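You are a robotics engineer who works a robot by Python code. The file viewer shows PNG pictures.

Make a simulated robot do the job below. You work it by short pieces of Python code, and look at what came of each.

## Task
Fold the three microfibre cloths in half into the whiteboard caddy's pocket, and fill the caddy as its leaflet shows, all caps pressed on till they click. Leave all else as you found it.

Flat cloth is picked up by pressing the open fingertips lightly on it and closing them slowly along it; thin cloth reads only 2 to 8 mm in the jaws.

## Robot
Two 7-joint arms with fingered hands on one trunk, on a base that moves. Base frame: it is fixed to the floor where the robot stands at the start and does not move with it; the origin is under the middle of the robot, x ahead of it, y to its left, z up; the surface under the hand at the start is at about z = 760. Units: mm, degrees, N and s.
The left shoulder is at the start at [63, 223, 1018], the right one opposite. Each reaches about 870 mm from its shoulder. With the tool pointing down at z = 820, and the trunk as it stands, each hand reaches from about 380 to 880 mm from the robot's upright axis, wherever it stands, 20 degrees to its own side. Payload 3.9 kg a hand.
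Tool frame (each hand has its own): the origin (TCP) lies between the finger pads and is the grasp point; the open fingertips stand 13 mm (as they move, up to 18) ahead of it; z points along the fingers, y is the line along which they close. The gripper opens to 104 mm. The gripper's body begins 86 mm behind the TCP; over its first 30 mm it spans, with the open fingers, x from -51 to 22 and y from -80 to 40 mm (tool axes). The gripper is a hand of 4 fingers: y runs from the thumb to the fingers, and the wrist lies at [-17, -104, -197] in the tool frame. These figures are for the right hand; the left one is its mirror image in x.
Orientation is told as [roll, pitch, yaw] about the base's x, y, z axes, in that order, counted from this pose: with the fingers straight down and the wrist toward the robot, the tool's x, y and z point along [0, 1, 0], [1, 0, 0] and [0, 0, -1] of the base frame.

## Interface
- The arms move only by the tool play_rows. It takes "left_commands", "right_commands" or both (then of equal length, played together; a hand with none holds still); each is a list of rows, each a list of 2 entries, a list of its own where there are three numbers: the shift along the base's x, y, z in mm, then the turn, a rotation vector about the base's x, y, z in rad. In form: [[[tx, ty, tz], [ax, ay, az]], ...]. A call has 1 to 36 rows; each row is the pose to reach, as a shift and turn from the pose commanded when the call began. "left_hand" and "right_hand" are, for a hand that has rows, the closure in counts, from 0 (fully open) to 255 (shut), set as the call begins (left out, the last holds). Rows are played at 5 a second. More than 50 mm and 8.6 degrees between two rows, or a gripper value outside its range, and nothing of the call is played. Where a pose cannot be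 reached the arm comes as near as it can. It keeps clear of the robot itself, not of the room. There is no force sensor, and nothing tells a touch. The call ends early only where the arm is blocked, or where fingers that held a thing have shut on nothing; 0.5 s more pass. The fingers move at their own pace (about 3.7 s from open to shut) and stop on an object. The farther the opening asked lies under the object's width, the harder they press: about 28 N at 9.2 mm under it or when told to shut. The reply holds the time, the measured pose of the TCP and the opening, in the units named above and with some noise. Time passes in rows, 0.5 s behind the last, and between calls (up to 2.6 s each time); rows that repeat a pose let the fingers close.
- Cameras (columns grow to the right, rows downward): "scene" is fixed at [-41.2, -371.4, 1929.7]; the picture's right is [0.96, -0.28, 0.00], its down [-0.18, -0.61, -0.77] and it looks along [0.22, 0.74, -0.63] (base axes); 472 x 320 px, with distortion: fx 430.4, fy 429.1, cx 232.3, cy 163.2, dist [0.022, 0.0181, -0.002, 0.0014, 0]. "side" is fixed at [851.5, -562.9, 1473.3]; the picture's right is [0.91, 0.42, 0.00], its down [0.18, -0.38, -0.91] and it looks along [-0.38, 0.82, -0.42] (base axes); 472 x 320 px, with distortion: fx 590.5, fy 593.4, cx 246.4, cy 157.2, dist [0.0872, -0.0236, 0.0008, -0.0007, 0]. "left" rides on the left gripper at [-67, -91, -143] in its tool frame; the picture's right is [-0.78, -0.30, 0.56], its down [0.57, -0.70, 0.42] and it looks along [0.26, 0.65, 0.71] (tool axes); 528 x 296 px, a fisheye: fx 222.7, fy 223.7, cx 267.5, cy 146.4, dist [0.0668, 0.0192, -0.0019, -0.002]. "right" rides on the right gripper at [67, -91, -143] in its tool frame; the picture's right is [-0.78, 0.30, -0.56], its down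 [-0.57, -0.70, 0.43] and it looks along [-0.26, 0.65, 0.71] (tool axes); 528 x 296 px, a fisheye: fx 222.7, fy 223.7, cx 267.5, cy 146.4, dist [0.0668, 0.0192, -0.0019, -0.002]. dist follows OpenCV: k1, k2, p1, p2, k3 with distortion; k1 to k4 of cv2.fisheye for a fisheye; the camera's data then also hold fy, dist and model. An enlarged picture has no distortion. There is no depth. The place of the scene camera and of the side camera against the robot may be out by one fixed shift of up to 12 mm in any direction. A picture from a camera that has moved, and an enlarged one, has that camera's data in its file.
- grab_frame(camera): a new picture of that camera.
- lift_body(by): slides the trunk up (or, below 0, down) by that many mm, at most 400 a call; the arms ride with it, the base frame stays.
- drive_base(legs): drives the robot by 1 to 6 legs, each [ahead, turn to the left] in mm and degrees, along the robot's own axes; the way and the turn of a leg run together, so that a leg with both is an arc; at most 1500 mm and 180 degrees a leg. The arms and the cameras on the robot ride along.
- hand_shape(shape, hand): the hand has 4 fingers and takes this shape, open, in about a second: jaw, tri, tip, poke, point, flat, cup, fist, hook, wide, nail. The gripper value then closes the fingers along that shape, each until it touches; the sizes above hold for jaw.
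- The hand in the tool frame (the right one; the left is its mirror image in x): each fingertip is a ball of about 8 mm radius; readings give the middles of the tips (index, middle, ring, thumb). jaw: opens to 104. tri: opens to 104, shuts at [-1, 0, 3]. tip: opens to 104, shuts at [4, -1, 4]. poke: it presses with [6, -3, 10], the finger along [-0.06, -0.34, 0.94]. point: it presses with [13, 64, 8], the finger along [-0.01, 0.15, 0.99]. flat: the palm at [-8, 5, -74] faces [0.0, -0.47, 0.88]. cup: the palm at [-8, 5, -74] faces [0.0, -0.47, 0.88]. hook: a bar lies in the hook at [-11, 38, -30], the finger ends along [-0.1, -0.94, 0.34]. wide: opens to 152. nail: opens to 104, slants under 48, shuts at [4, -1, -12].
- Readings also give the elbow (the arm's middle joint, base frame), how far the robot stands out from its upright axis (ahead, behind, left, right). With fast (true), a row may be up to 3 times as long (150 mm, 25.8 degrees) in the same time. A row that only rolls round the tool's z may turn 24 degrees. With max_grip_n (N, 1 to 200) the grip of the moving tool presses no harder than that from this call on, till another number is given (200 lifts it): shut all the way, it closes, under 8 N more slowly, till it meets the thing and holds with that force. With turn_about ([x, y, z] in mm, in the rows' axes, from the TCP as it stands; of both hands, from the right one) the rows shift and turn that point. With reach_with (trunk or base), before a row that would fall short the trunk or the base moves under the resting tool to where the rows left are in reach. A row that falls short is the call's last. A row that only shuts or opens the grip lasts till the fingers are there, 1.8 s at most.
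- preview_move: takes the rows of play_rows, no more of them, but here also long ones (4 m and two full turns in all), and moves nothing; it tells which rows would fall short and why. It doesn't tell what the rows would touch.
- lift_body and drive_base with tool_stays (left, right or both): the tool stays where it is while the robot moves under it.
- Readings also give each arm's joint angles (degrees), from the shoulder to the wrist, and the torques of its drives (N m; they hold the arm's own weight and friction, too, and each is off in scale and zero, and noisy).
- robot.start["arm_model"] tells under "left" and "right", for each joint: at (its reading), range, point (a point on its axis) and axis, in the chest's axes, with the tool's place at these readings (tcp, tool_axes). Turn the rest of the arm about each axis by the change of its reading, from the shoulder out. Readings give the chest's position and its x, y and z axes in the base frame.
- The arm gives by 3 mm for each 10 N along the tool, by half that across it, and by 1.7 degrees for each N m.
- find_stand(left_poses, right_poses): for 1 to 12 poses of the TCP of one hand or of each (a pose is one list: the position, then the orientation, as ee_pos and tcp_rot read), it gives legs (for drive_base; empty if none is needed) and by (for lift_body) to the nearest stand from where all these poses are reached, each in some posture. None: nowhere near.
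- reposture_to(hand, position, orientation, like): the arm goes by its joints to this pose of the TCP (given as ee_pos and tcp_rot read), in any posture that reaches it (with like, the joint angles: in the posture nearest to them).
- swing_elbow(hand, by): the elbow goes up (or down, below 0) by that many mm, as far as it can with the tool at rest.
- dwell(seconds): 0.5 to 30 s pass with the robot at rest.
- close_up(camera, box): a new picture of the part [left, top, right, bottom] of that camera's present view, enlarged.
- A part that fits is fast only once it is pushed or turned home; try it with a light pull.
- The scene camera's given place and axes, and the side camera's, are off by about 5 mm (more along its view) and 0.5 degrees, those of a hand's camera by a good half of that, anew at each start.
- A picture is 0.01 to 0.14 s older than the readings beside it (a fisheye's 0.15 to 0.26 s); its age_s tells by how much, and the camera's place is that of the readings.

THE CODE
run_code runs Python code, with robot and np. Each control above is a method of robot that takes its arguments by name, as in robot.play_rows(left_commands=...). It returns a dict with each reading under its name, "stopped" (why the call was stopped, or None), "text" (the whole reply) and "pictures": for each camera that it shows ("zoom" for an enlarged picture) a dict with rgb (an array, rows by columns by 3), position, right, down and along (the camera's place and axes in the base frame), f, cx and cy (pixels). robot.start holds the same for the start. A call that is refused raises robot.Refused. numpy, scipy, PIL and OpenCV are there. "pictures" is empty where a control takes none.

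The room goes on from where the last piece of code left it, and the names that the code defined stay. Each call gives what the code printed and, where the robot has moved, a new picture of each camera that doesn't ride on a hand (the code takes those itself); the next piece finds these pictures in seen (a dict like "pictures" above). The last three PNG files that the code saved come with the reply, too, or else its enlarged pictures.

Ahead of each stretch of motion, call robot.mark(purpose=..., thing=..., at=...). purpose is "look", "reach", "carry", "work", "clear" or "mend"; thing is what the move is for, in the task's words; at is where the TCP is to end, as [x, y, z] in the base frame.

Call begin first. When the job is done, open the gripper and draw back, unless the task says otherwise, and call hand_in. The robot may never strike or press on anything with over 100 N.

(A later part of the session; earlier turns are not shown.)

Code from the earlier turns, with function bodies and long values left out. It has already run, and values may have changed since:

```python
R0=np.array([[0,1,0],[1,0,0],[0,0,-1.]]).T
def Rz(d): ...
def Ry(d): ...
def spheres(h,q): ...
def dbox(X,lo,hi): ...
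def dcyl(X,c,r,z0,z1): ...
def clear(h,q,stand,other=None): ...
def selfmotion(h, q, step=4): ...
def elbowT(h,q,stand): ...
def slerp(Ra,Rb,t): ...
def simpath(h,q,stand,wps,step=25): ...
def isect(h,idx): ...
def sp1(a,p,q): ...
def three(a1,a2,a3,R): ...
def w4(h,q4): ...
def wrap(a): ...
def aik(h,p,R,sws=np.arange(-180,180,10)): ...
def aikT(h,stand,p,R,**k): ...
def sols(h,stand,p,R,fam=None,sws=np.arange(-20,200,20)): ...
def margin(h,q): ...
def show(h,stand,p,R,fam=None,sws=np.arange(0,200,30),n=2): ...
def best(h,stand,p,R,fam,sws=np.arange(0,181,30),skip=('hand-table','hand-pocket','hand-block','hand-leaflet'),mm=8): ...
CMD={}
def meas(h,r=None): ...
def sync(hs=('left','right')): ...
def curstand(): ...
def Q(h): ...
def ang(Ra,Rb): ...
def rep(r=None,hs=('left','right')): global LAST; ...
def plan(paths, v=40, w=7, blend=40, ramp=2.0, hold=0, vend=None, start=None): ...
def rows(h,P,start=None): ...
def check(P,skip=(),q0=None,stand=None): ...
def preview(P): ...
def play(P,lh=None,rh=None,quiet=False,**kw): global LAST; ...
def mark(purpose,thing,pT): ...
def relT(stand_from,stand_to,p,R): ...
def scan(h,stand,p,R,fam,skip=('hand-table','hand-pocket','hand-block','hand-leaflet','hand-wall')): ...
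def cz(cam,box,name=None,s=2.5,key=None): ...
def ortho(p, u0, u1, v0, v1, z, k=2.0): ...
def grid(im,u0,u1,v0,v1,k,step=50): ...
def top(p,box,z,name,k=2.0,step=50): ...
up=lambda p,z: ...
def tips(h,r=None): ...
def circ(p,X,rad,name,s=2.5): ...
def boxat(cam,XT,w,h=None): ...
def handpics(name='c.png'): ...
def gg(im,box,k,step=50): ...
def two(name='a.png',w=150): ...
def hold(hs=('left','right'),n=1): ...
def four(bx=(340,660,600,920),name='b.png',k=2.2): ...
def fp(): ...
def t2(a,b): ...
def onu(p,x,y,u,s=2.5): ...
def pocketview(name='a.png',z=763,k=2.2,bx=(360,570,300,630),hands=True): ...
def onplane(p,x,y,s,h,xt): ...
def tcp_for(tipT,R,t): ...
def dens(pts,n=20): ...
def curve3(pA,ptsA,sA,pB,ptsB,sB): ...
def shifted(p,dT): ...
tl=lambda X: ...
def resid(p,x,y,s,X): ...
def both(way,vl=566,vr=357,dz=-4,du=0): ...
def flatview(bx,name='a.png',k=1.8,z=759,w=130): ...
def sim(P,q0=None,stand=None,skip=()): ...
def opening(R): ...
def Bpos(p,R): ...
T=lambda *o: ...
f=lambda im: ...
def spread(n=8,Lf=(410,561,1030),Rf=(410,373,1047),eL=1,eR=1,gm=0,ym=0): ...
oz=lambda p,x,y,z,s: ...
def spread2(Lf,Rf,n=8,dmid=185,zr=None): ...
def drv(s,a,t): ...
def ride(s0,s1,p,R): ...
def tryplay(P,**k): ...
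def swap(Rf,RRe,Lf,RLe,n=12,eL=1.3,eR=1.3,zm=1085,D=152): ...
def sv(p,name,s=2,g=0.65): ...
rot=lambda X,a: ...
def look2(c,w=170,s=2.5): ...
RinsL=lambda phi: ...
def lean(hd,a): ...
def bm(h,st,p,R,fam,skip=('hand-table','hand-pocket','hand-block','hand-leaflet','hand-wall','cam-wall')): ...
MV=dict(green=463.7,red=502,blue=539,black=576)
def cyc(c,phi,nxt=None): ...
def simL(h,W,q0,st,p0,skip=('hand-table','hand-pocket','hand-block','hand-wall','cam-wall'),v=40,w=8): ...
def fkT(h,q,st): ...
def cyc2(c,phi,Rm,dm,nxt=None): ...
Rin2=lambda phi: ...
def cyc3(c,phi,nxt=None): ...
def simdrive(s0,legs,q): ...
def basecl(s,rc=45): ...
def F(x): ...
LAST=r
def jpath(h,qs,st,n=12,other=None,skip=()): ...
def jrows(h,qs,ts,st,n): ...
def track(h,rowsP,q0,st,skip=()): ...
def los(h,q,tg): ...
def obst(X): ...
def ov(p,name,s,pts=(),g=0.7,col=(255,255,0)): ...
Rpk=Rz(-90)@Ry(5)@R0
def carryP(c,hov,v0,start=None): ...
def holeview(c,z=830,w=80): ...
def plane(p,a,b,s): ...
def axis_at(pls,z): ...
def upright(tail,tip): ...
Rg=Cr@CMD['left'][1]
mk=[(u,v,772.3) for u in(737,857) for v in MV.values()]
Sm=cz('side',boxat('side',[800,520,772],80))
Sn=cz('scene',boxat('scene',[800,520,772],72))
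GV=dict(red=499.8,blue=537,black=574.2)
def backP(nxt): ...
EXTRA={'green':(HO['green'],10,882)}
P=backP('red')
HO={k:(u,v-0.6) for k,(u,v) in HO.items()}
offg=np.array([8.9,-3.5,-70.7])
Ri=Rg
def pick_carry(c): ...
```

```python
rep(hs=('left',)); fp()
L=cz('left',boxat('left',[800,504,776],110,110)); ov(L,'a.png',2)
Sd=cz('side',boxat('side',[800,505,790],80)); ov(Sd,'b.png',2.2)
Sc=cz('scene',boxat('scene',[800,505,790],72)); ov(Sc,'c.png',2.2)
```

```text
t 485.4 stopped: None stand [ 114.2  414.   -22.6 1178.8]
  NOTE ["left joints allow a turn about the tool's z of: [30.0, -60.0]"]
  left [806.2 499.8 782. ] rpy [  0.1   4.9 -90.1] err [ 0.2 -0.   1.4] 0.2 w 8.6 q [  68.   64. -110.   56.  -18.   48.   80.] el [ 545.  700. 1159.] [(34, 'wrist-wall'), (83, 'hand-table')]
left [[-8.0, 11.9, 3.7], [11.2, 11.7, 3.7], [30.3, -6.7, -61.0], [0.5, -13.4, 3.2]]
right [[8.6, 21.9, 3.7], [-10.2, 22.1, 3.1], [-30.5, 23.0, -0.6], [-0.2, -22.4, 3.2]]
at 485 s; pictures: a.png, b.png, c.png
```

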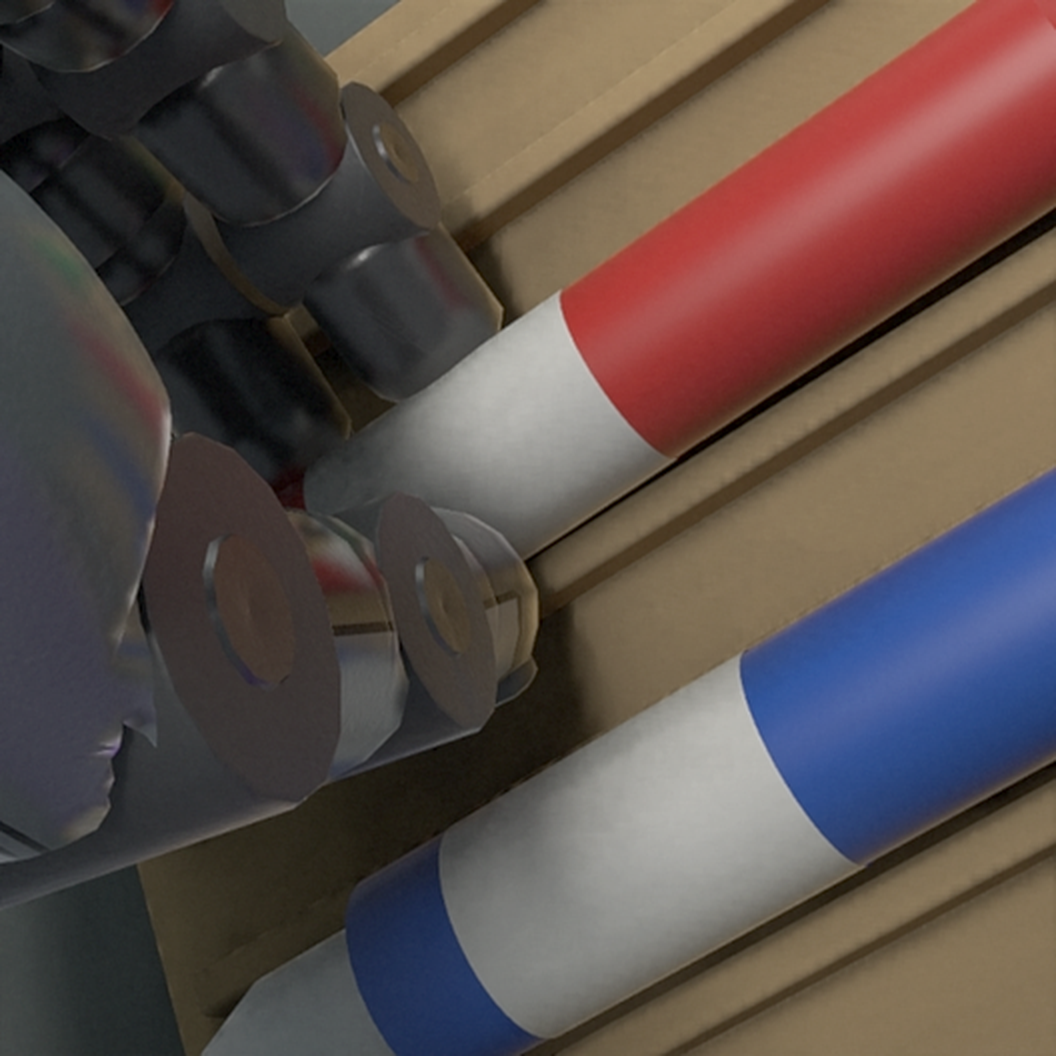

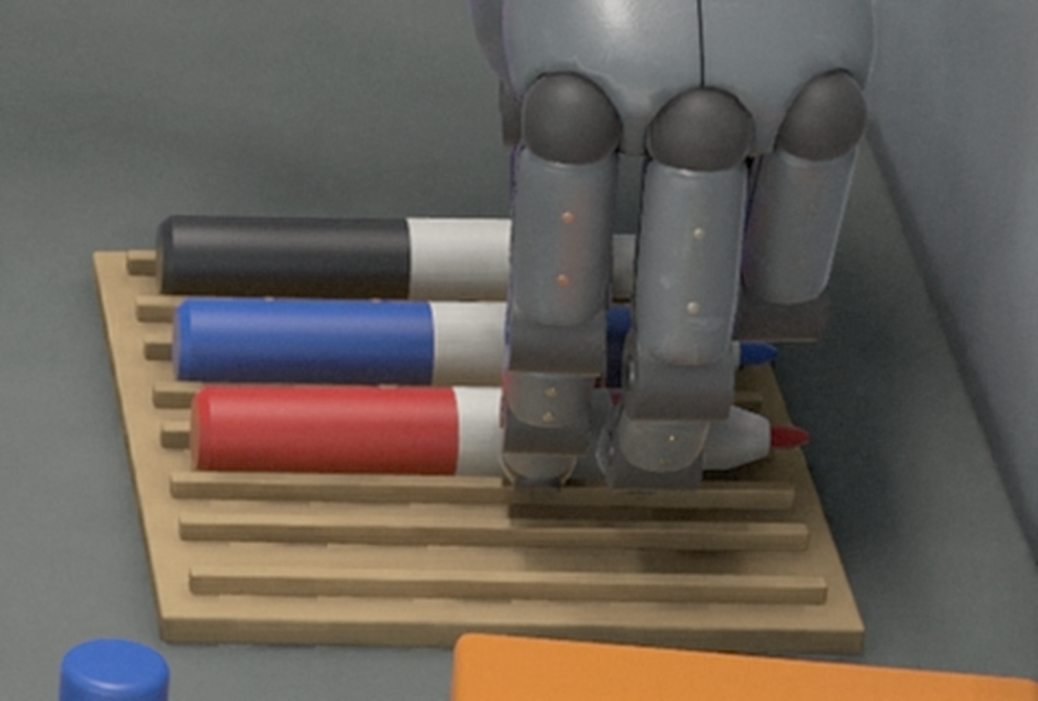

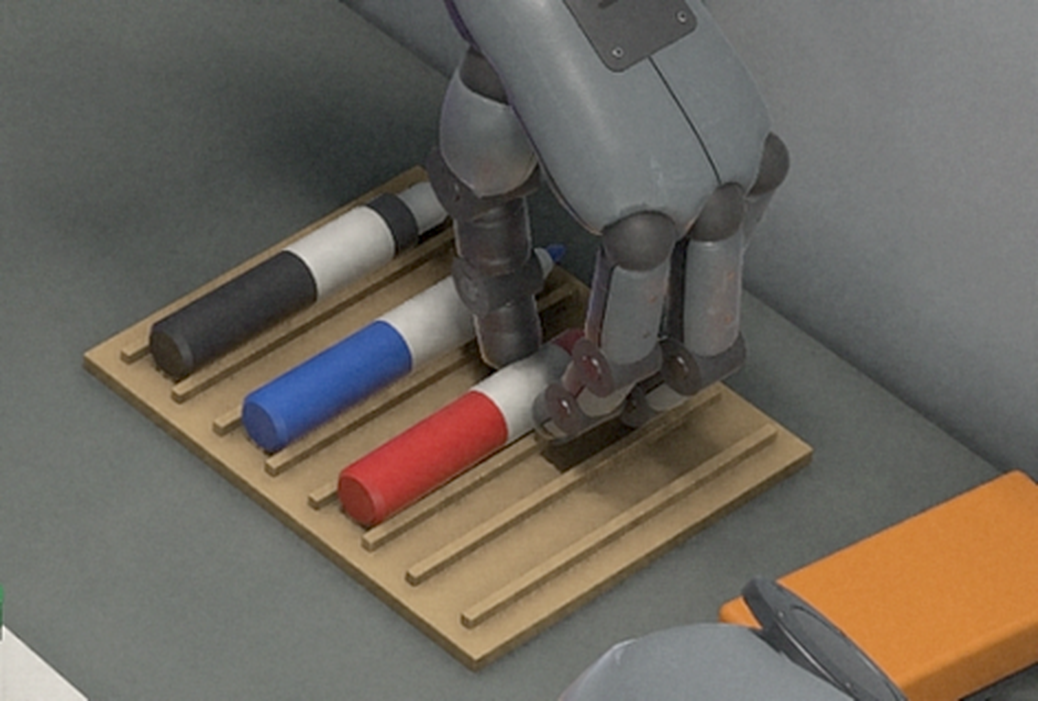

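```python
Rpk1=Rz(-90)@Ry(1)@R0
mark('mend','red marker, deeper grip',(806,499.5,777))
p=np.array([806,499.5,777.])
tryplay({'left':[CMD['left'],CMD['left'],((CMD['left'][0]+p)/2,slerp(Rpk,Rpk1,.5)),(p,Rpk1)]},lh=205); fp()
tryplay(hold(['left'],2),lh=255,max_grip_n=15); fp()
L=cz('left',boxat('left',[800,504,776],110,110)); ov(L,'a.png',1.5)
Sc=cz('scene',boxat('scene',[800,505,790],72)); ov(Sc,'c.png',2.2)
```

```text
t 487.4 stopped: None stand [ 114.6  414.4  -22.6 1179. ]
  NOTE ["left joints allow a turn about the tool's z of: [30.0, -210.0]"]
  left [805.9 500.2 777.4] rpy [  0.    1.2 -90.2] err [-0.1  0.7  0.4] 0.3 w 20.8 q [  64.   64. -107.   55.  -14.   49.   76.] el [ 541.  705. 1148.] [(34, 'wrist-wall'), (80, 'hand-table')]
left [[-7.8, 17.5, 4.3], [11.1, 18.0, 3.9], [30.0, -6.5, -53.8], [0.1, -19.0, 3.0]]
right [[8.6, 21.9, 3.7], [-10.2, 22.1, 3.1], [-30.5, 23.0, -0.6], [-0.2, -22.4, 3.2]]
t 488.7 stopped: None stand [ 114.2  414.1  -22.6 1179. ]
  NOTE ["left joints allow a turn about the tool's z of: [30.0, -210.0]"]
  left [806.1 499.1 778.5] rpy [  0.1   1.2 -90.2] err [ 0.1 -0.4  1.5] 0.3 w 11.9 q [  64.   64. -107.   55.  -14.   49.   76.] el [ 541.  704. 1149.] [(34, 'wrist-wall'), (81, 'hand-table')]
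left [[-7.9, 14.2, 3.8], [10.9, 14.1, 4.6], [29.6, -7.0, -58.7], [-0.6, -15.0, 3.1]]
right [[8.6, 21.9, 3.7], [-10.2, 22.1, 3.1], [-30.5, 23.0, -0.6], [-0.2, -22.4, 3.2]]
at 489 s; pictures: scene, side, a.png, c.png
```

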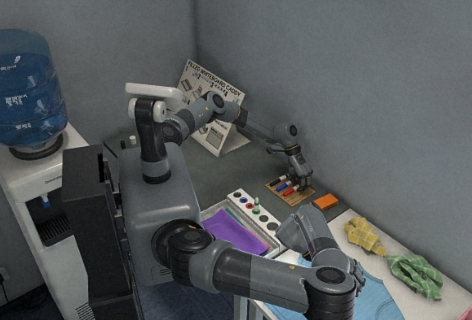

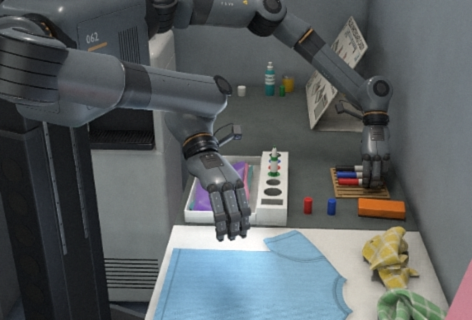

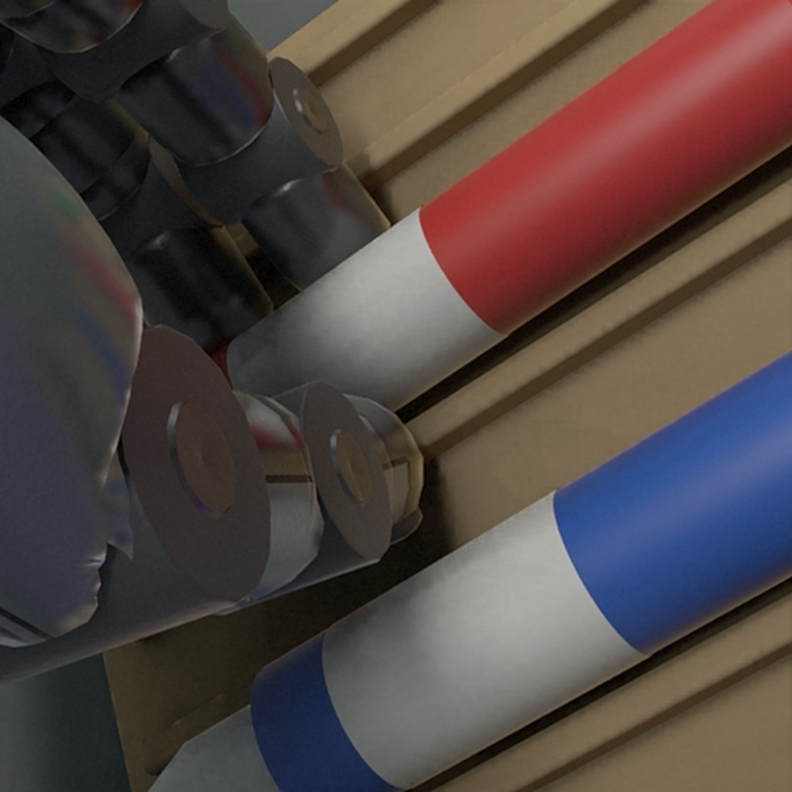

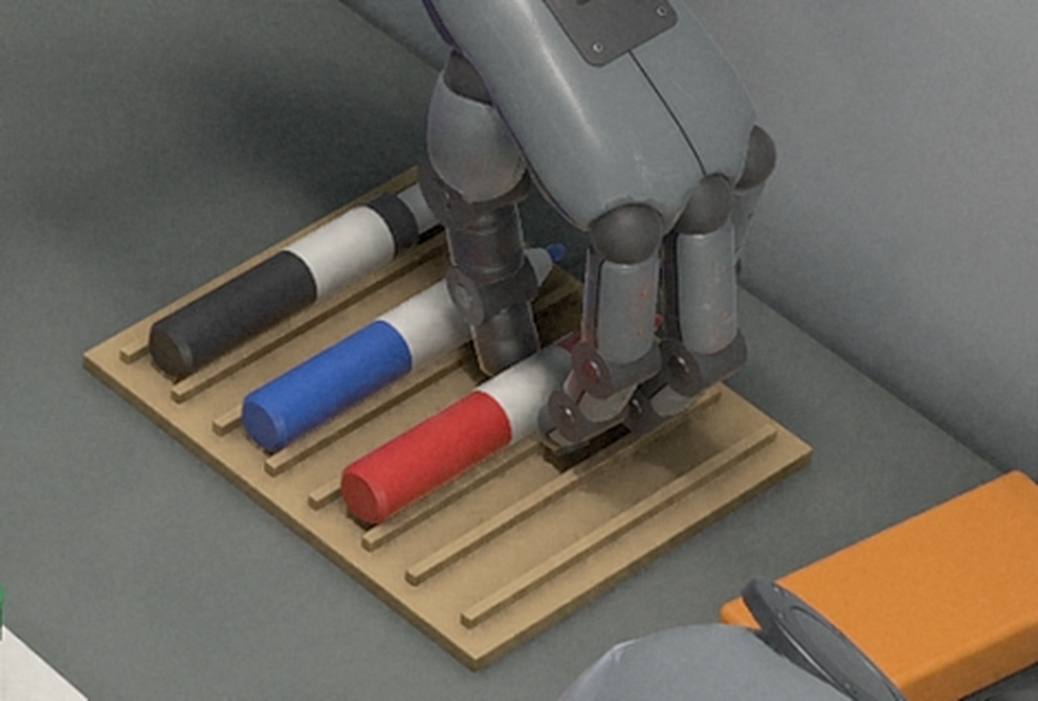

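```python
Rpk=Rpk1
hov=np.array([*HO['red'],811.])-offg
P=carryP('red',hov,499.5); check(P,skip=('hand-table',))
if preview(P):
    mark('carry','red marker',hov); tryplay(P); fp()
Sd,Sc,L=holeview('red',855,75)
```

```text
sim left rows 20 err 0.1 margin 29 q [ 16.  98. -81. 109.  19.  71. -73.] el [ 404.  848. 1193.] [(35, 'wrist-wall', 0), (41, 'cam-table', 19), (59, 'hand-block', 19), (71, 'hand-pocket', 19)]
  preview: every row is in reach
t 493.2 stopped: None stand [ 114.5  414.5  -22.6 1179.4]
  NOTE ["left joints allow a turn about the tool's z of: [60.0, -200.0]"]
  left [565.6 522.1 881.8] rpy [  90.4    2.3 -151.8] err [-0.3  0.   0.1] 0.2 w 11.6 q [ 18.  98. -84. 110.  19.  71. -74.] el [ 405.  848. 1195.] [(41, 'cam-table'), (59, 'hand-block')]
left [[-7.9, 14.2, 3.8], [11.3, 13.7, 2.9], [29.9, -3.5, -63.9], [-0.6, -15.0, 3.1]]
right [[8.6, 21.9, 3.7], [-10.2, 22.1, 3.1], [-30.5, 23.0, -0.6], [-0.2, -22.4, 3.2]]
at 493 s; pictures: scene, side, a.png, b.png, c.png
```

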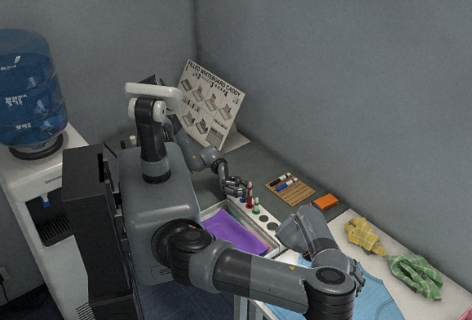

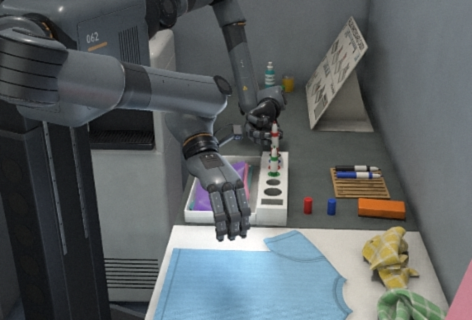

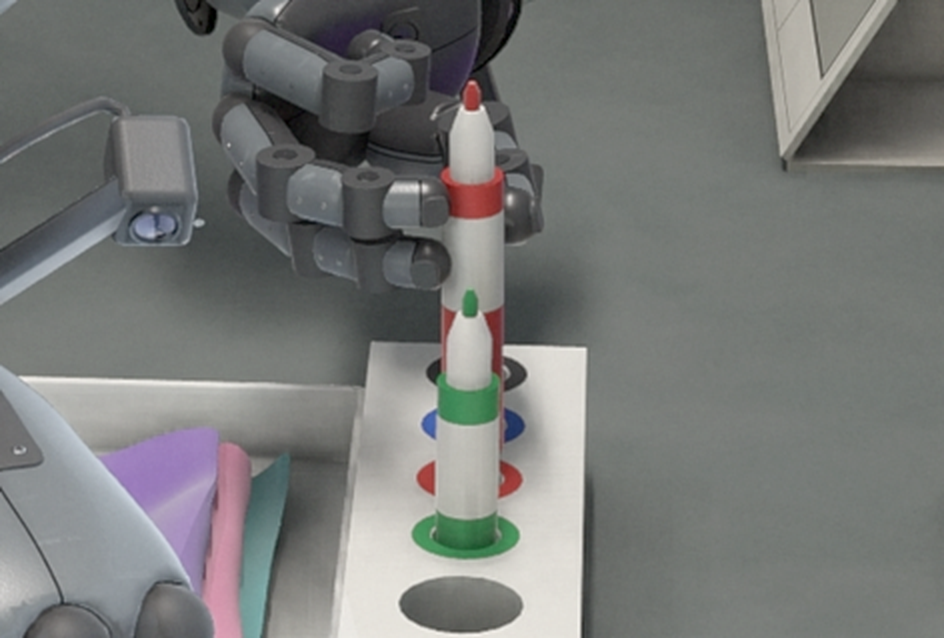

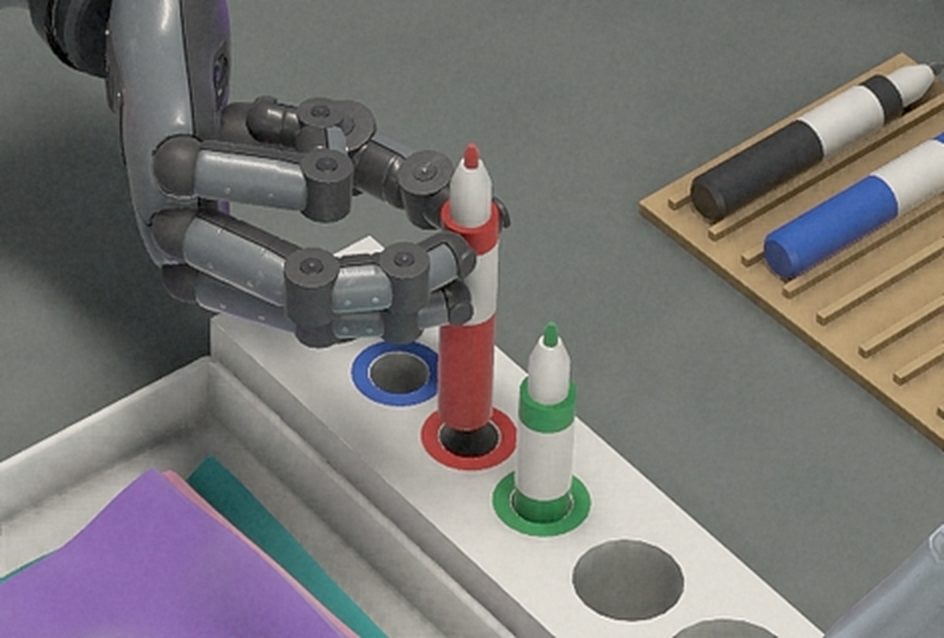

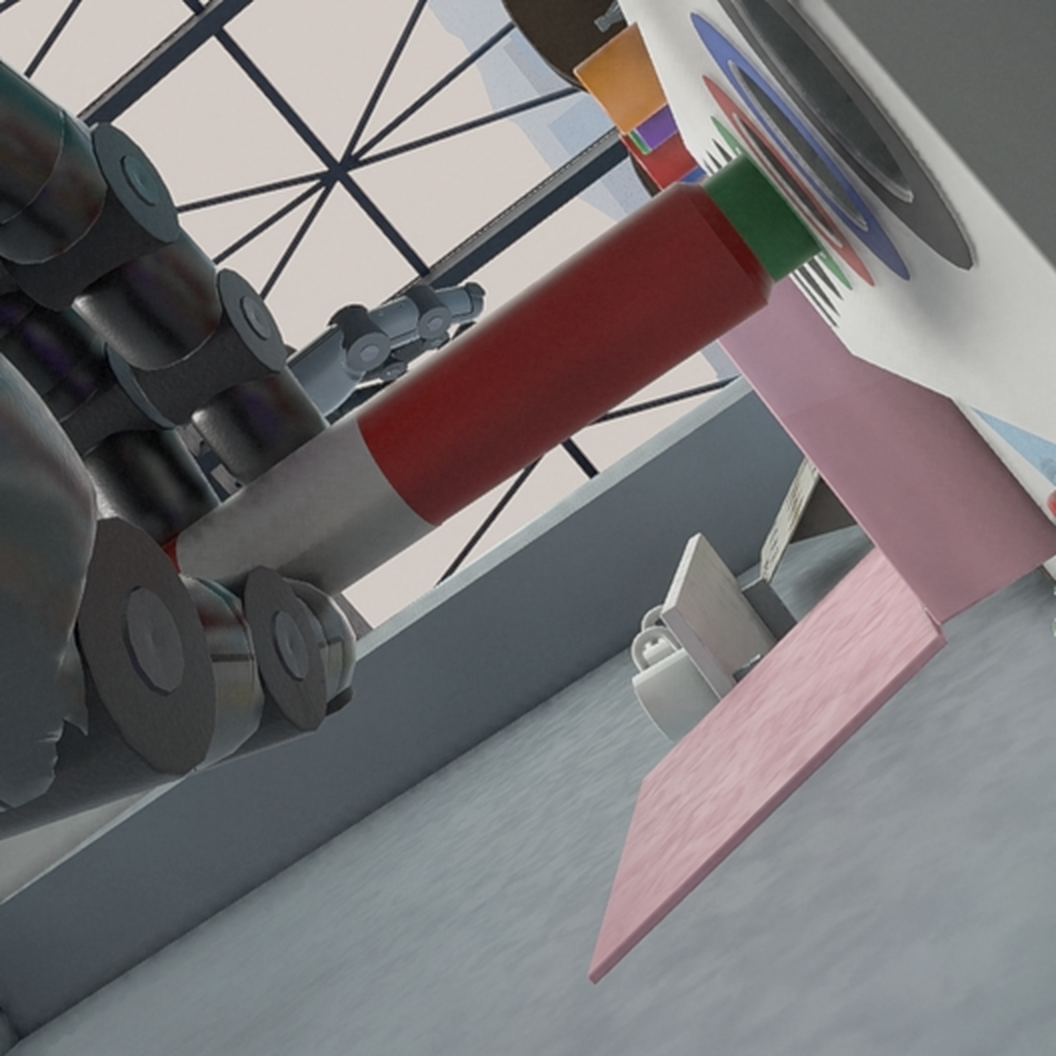

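```python
def mk_axis(sd,sc,tipd,tipc,holed,holec):
    pls=[plane(Sd,*sd,2),plane(Sc,*sc,2)]; tip=T((Sd,*tipd,2),(Sc,*tipc,2)); h=T((Sd,*holed,2),(Sc,*holec,2))
    hz=axis_at([plane(Sd,holed,(holed[0]+1.2,holed[1]-60),2),plane(Sc,holec,(holec[0]+1.8,holec[1]-60),2)],802.3)
    zt=tip[0][2]-119.3; tail=np.r_[axis_at(pls,zt),zt]; top=np.r_[axis_at(pls,tip[0][2]),tip[0][2]]
    print('tail',tail,'top',top,'tip',tip,'hole',h,hz); return tail,top,hz
tail,top,hz=mk_axis([(473,350),(472,82)],[(465.5,405),(472,146)],(472,81),(472,144),(469,479),(469,438))
```

```text
tail [575.9 521.6 810.4] top [573.6 520.5 929.7] tip (array([573.5, 520.3, 929.7]), [0.2, 0.2]) hole (array([574.6, 517.8, 802.4]), [0.2, 0.2]) [574.7 518. ]
at 493 s; pictures: none, as the robot has not moved
```

```python
def insert(c,tail,top,hz):
    global offg,Ri
    Cr=upright(tail,top); Ri=Cr@CMD['left'][1]; offg=Cr@(tail-CMD['left'][0]); print('off',offg)
    p1=np.array([*hz,806.])-offg; p2=np.array([*hz,783.])-offg; p2[2]=max(p2[2],853)
    P=plan({'left':[(p1,Ri,3),(p2,Ri,6)]},v=7,w=2,blend=1.5); check(P)
    mark('carry',c+' marker',p2); tryplay(P); fp()
insert('red',tail,top,hz+[-.3,0])
Sc=cz('scene',boxat('scene',[575,518,835],56,56)); ov(Sc,'a.png',2)
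Sd=cz('side',boxat('side',[575,518,835],75,75)); ov(Sd,'b.png',2)
```

```text
off [  8.6  -1.2 -71.5]
  sim left rows 7 err 0.1 margin 35 q [ 17.  92. -84. 105.  19.  72. -74.] el [ 412.  844. 1168.] [(11, 'cam-table', 6), (33, 'hand-block', 6), (44, 'hand-pocket', 6), (86, 'hand-green', 3)]
t 494.8 stopped: None stand [ 114.3  414.5  -22.6 1179.5]
  NOTE ["left joints allow a turn about the tool's z of: [60.0, -220.0]"]
  left [566.3 519.4 855. ] rpy [  90.3    1.2 -151.9] err [0.5 0.2 0.5] 0.1 w 11.6 q [ 17.  93. -84. 105.  18.  72. -74.] el [ 411.  844. 1169.] [(12, 'cam-table'), (33, 'hand-block')]
left [[-7.9, 14.2, 3.8], [11.3, 13.7, 2.9], [29.9, -3.5, -63.9], [-0.6, -15.0, 3.1]]
right [[8.6, 21.9, 3.7], [-10.2, 22.1, 3.1], [-30.5, 23.0, -0.6], [-0.2, -22.4, 3.2]]
at 495 s; pictures: scene, side, a.png, b.png
```

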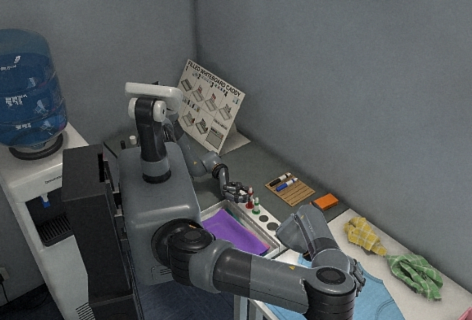

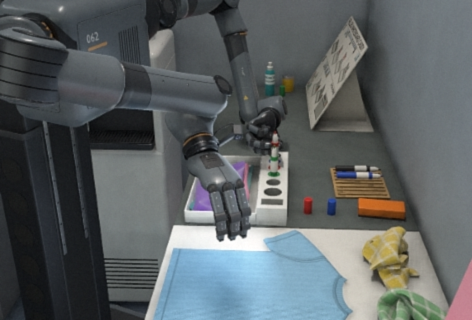

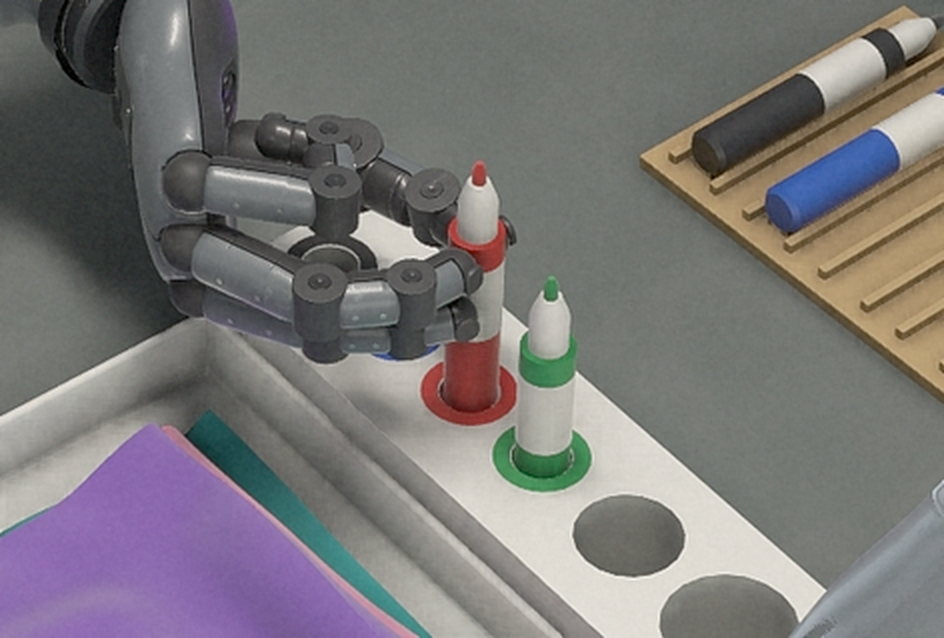

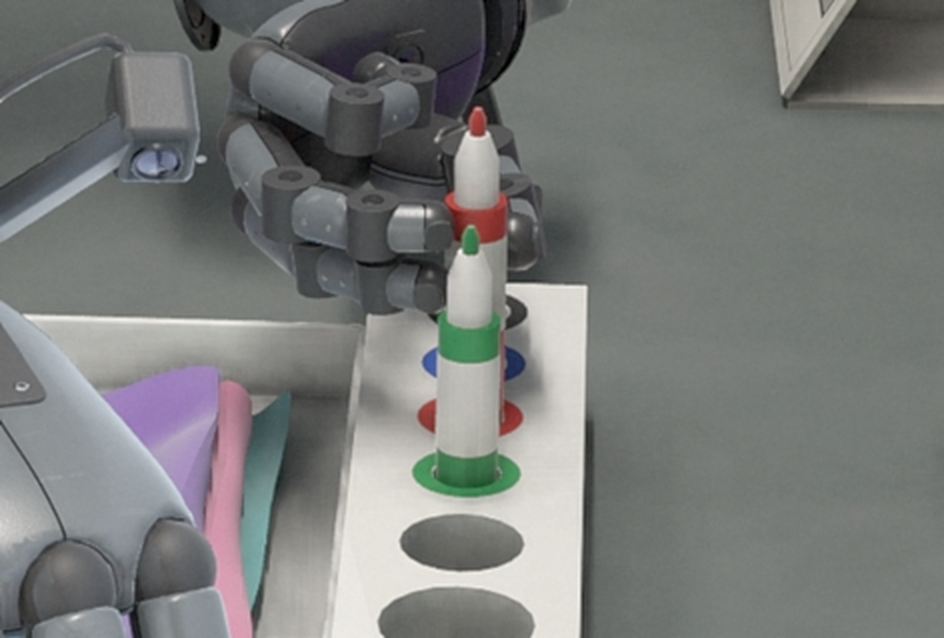

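```python
Rpk5=Rz(-90)@Ry(5)@R0
def backP(nxt):
    p,R=CMD['left']; Rm=slerp(Rpk5,Ri,.5); v1=GV[nxt]
    W=[(p-20*R[:,2]+[0,0,10],R,14),(p+[15,48,58],slerp(R,Rm,.2)),((712,v1+22,895),Rm),((805,v1,825),Rpk5),((806,v1,797),Rpk5,14),((806,v1,784),Rpk5,7),((806,v1-.4,777),Rpk1,6)]
    P=plan({'left':W},v=38,w=7,blend=[10,30,70,14,4,4]); P['left']=[CMD['left']]*3+P['left']; return P
def sep(): t=np.array(LAST['left_fingertips']); return (t[0,1]+t[1,1])/2-t[3,1]
def next_marker(prev,c):
    EXTRA[prev]=(HO[prev],10,882)
    P=backP(c); check(P,skip=('hand-table',))
    if not preview(P): return
    mark('reach',c+' marker',P['left'][-1][0]); play(P,lh=202)
    tryplay(hold(['left'],2),lh=255,max_grip_n=15); print('sep',sep())
    if sep()<27.3: return
    hov=np.array([*HO[c],811.])-offg; P=carryP(c,hov,GV[c]); check(P,skip=('hand-table',))
    if preview(P): mark('carry',c+' marker',hov); tryplay(P); fp()
next_marker('red','blue')
Sd,Sc,L=holeview('blue',860,75)
```

```text
sim left rows 29 err 0.1 margin 30 q [ 56.  66. -94.  52. -23.  54.  76.] el [ 528.  725. 1133.] [(11, 'cam-table', 0), (33, 'hand-block', 0), (34, 'wrist-wall', 22), (44, 'hand-pocket', 0)]
  preview: every row is in reach
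t 501.8 stopped: None stand [ 114.1  414.5  -22.6 1180.2]
  NOTE ["left joints allow a turn about the tool's z of: [30.0, -70.0]"]
  left [806.3 536.6 777.7] rpy [ -0.    1.2 -89.9] err [0.3 0.  0.7] 0.2 w 21.1 q [ 56.  66. -94.  52. -23.  54.  76.] el [ 528.  724. 1133.] [(34, 'wrist-wall'), (80, 'hand-table')]
t 503.1 stopped: None stand [ 114.1  414.2  -22.6 1180.2]
  NOTE ["left joints allow a turn about the tool's z of: [30.0, -70.0]"]
  left [806.1 537.1 777.7] rpy [  0.    1.3 -89.9] err [0.1 0.5 0.7] 0.3 w 13.2 q [ 56.  66. -94.  52. -23.  54.  76.] el [ 528.  724. 1134.] [(35, 'wrist-wall'), (79, 'hand-table')]
sep 29.9
  sim left rows 20 err 0.1 margin 34 q [  5.  98. -71. 104.  17.  77. -70.] el [ 392.  854. 1193.] [(35, 'wrist-wall', 0), (39, 'cam-table', 19), (63, 'hand-block', 19), (74, 'hand-pocket', 19)]
  preview: every row is in reach
t 507.6 stopped: None stand [ 114.6  414.2  -22.6 1178.8]
  NOTE ["left joints allow a turn about the tool's z of: [70.0, -200.0]"]
  left [567.2 557.3 882.2] rpy [  90.2    1.1 -151.9] err [-0.   0.2 -0.3] 0.2 w 11.9 q [  8.  99. -75. 105.  17.  77. -71.] el [ 394.  853. 1196.] [(40, 'cam-table'), (63, 'hand-block')]
left [[-7.7, 13.2, 3.7], [11.2, 13.4, 4.2], [30.3, -5.3, -63.6], [1.0, -15.1, 3.6]]
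right [[8.6, 21.9, 3.7], [-10.2, 22.1, 3.1], [-30.5, 23.0, -0.6], [-0.2, -22.4, 3.2]]
at 508 s; pictures: scene, side, a.png, b.png, c.png
```

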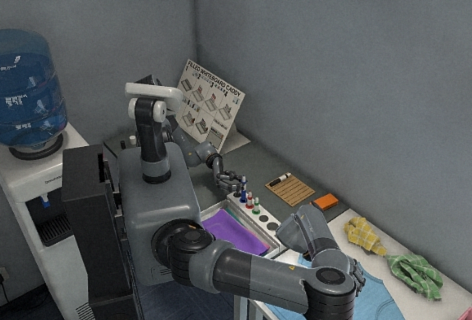

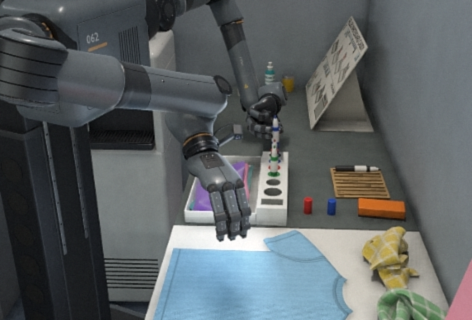

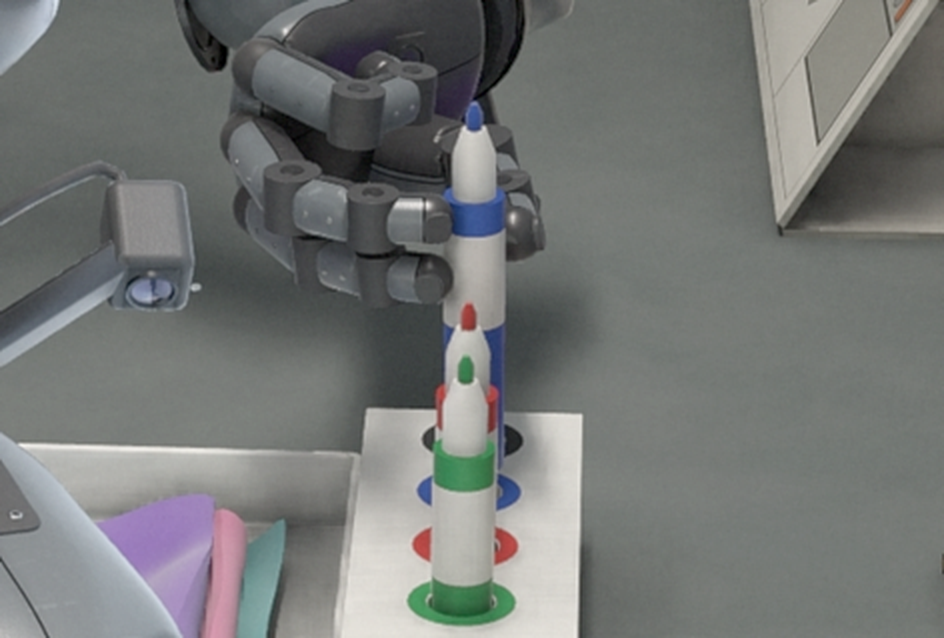

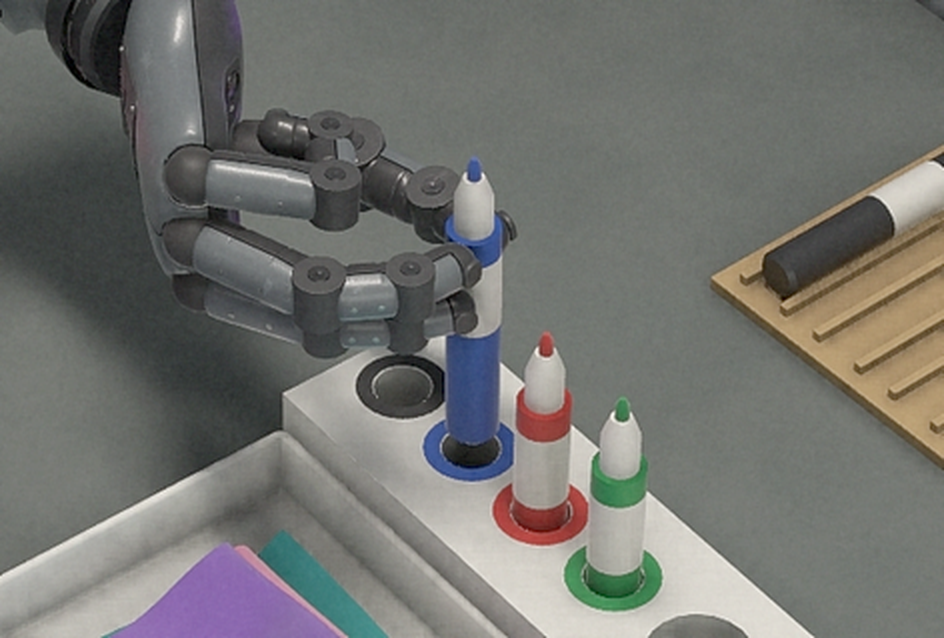

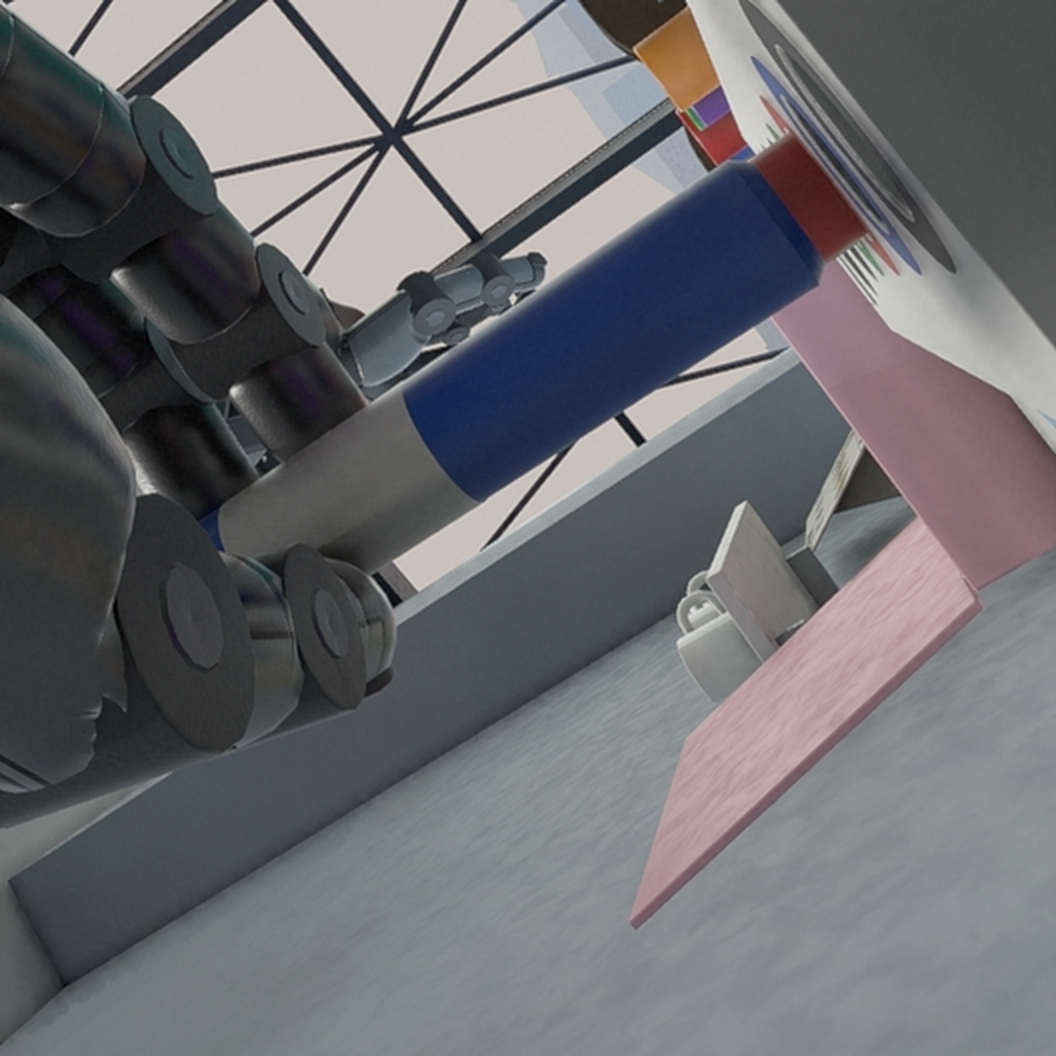

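```python
tail,top,hz=mk_axis([(474.5,360),(474.5,103)],[(472,420),(474.7,159)],(474.5,102),(474.7,157),(469,491),(470.5,449.5))
if np.linalg.norm(tail[:2]-hz)<5 and np.linalg.norm(hz-HO['blue'])<3:
    insert('blue',tail,top,hz+[-.5,0])
    Sc=cz('scene',boxat('scene',[575,556,835],56,56)); ov(Sc,'a.png',2)
```

```text
tail [577.3 556.8 810.5] top [575.3 556.4 929.8] tip (array([575.3, 556.3, 929.8]), [0.1, 0.1]) hole (array([575.5, 555. , 802.6]), [0.4, 0.4]) [575.8 555.4]
off [  8.9  -0.6 -72.1]
  sim left rows 7 err 0.1 margin 38 q [  8.  93. -76. 100.  16.  77. -71.] el [ 398.  852. 1169.] [(11, 'cam-table', 6), (38, 'hand-block', 6), (48, 'hand-pocket', 6), (86, 'hand-red', 2)]
t 509.3 stopped: None stand [ 114.5  414.3  -22.6 1178.8]
  NOTE ["left joints allow a turn about the tool's z of: [70.0, -270.0]"]
  left [566.9 555.8 855.1] rpy [  90.2    0.1 -152. ] err [ 0.5 -0.2 -0. ] 0.1 w 11.9 q [  8.  93. -75. 100.  16.  78. -71.] el [ 398.  852. 1168.] [(11, 'cam-table'), (37, 'hand-block')]
left [[-7.7, 13.2, 3.7], [11.2, 13.4, 4.2], [30.3, -5.3, -63.6], [1.0, -15.1, 3.6]]
right [[8.6, 21.9, 3.7], [-10.2, 22.1, 3.1], [-30.5, 23.0, -0.6], [-0.2, -22.4, 3.2]]
at 509 s; pictures: scene, side, a.png
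```

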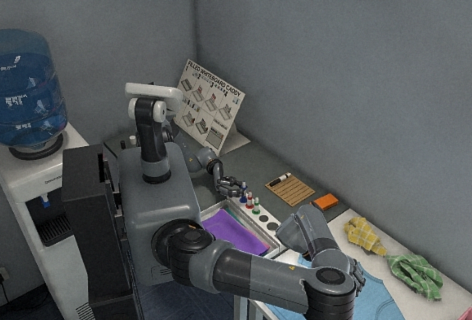

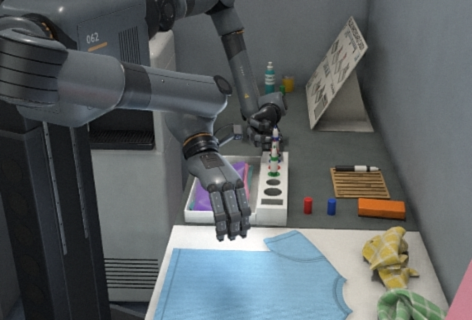

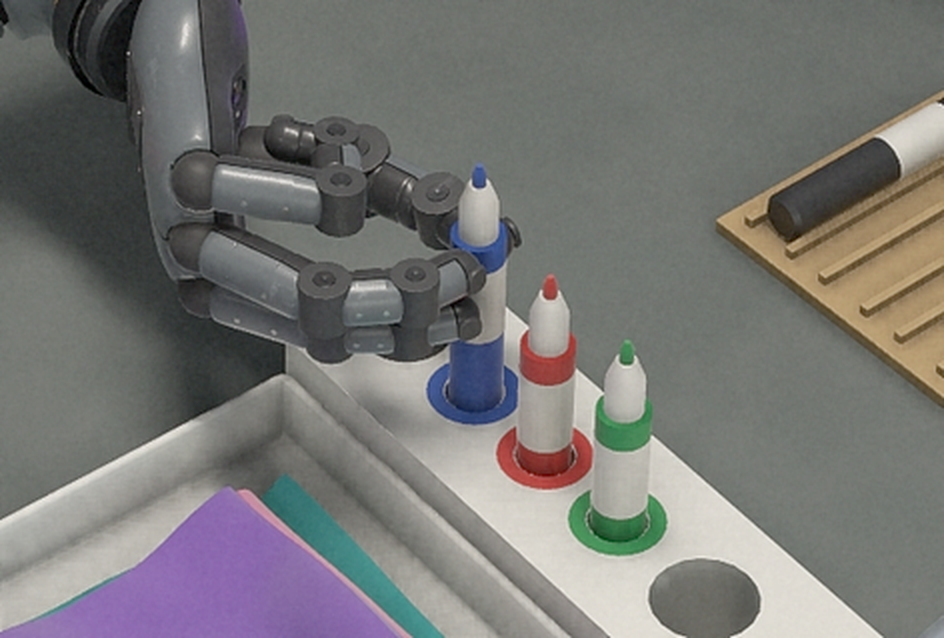

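```python
HO['black']=(576.3,592.8); offg=np.array([9.2,-0.6,-72.])
next_marker('blue','black')
Sd,Sc,L=holeview('black',860,75)
```

```text
sim left rows 29 err 0.1 margin 35 q [ 50.  67. -84.  49. -29.  59.  75.] el [ 516.  739. 1119.] [(11, 'cam-table', 0), (34, 'wrist-wall', 22), (38, 'hand-block', 0), (48, 'hand-pocket', 0)]
  preview: every row is in reach
t 516.2 stopped: None stand [ 114.4  414.3  -22.6 1179.8]
  NOTE ["left joints allow a turn about the tool's z of: [30.0, -60.0]"]
  left [806.4 573.8 777.7] rpy [ -0.2   1.2 -90.1] err [0.4 0.  0.7] 0.3 w 20.2 q [ 50.  67. -84.  48. -29.  59.  75.] el [ 517.  738. 1121.] [(33, 'wrist-wall'), (80, 'hand-table')]
t 517.9 stopped: None stand [ 114.3  414.2  -22.6 1179.8]
  NOTE ["left joints allow a turn about the tool's z of: [30.0, -60.0]"]
  left [806.3 573.8 777.9] rpy [ -0.2   1.2 -90.2] err [0.3 0.  0.9] 0.3 w 12.7 q [ 50.  67. -84.  48. -29.  59.  75.] el [ 517.  738. 1121.] [(33, 'wrist-wall'), (80, 'hand-table')]
sep 28.9
  sim left rows 20 err 0.1 margin 32 q [ -5.  98. -62.  99.  15.  83. -68.] el [ 381.  859. 1192.] [(35, 'wrist-wall', 0), (39, 'cam-table', 19), (74, 'hand-blue', 13), (79, 'hand-block', 19)]
  preview: every row is in reach
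t 522.4 stopped: None stand [ 114.6  414.2  -22.6 1178.6]
  NOTE ["left joints allow a turn about the tool's z of: [80.0, -210.0]"]
  left [567.2 593.3 883. ] rpy [  89.9    0.2 -151.9] err [ 0.1 -0.1  0. ] 0.2 w 11.9 q [ -3.  99. -65. 100.  16.  83. -69.] el [ 383.  858. 1195.] [(39, 'cam-table'), (79, 'hand-block')]
left [[-7.8, 12.4, 3.8], [10.4, 13.6, 3.9], [30.4, -4.5, -64.8], [-0.4, -14.4, 3.7]]
right [[8.6, 21.9, 3.7], [-10.2, 22.1, 3.1], [-30.5, 23.0, -0.6], [-0.2, -22.4, 3.2]]
at 522 s; pictures: scene, side, a.png, b.png, c.png
```

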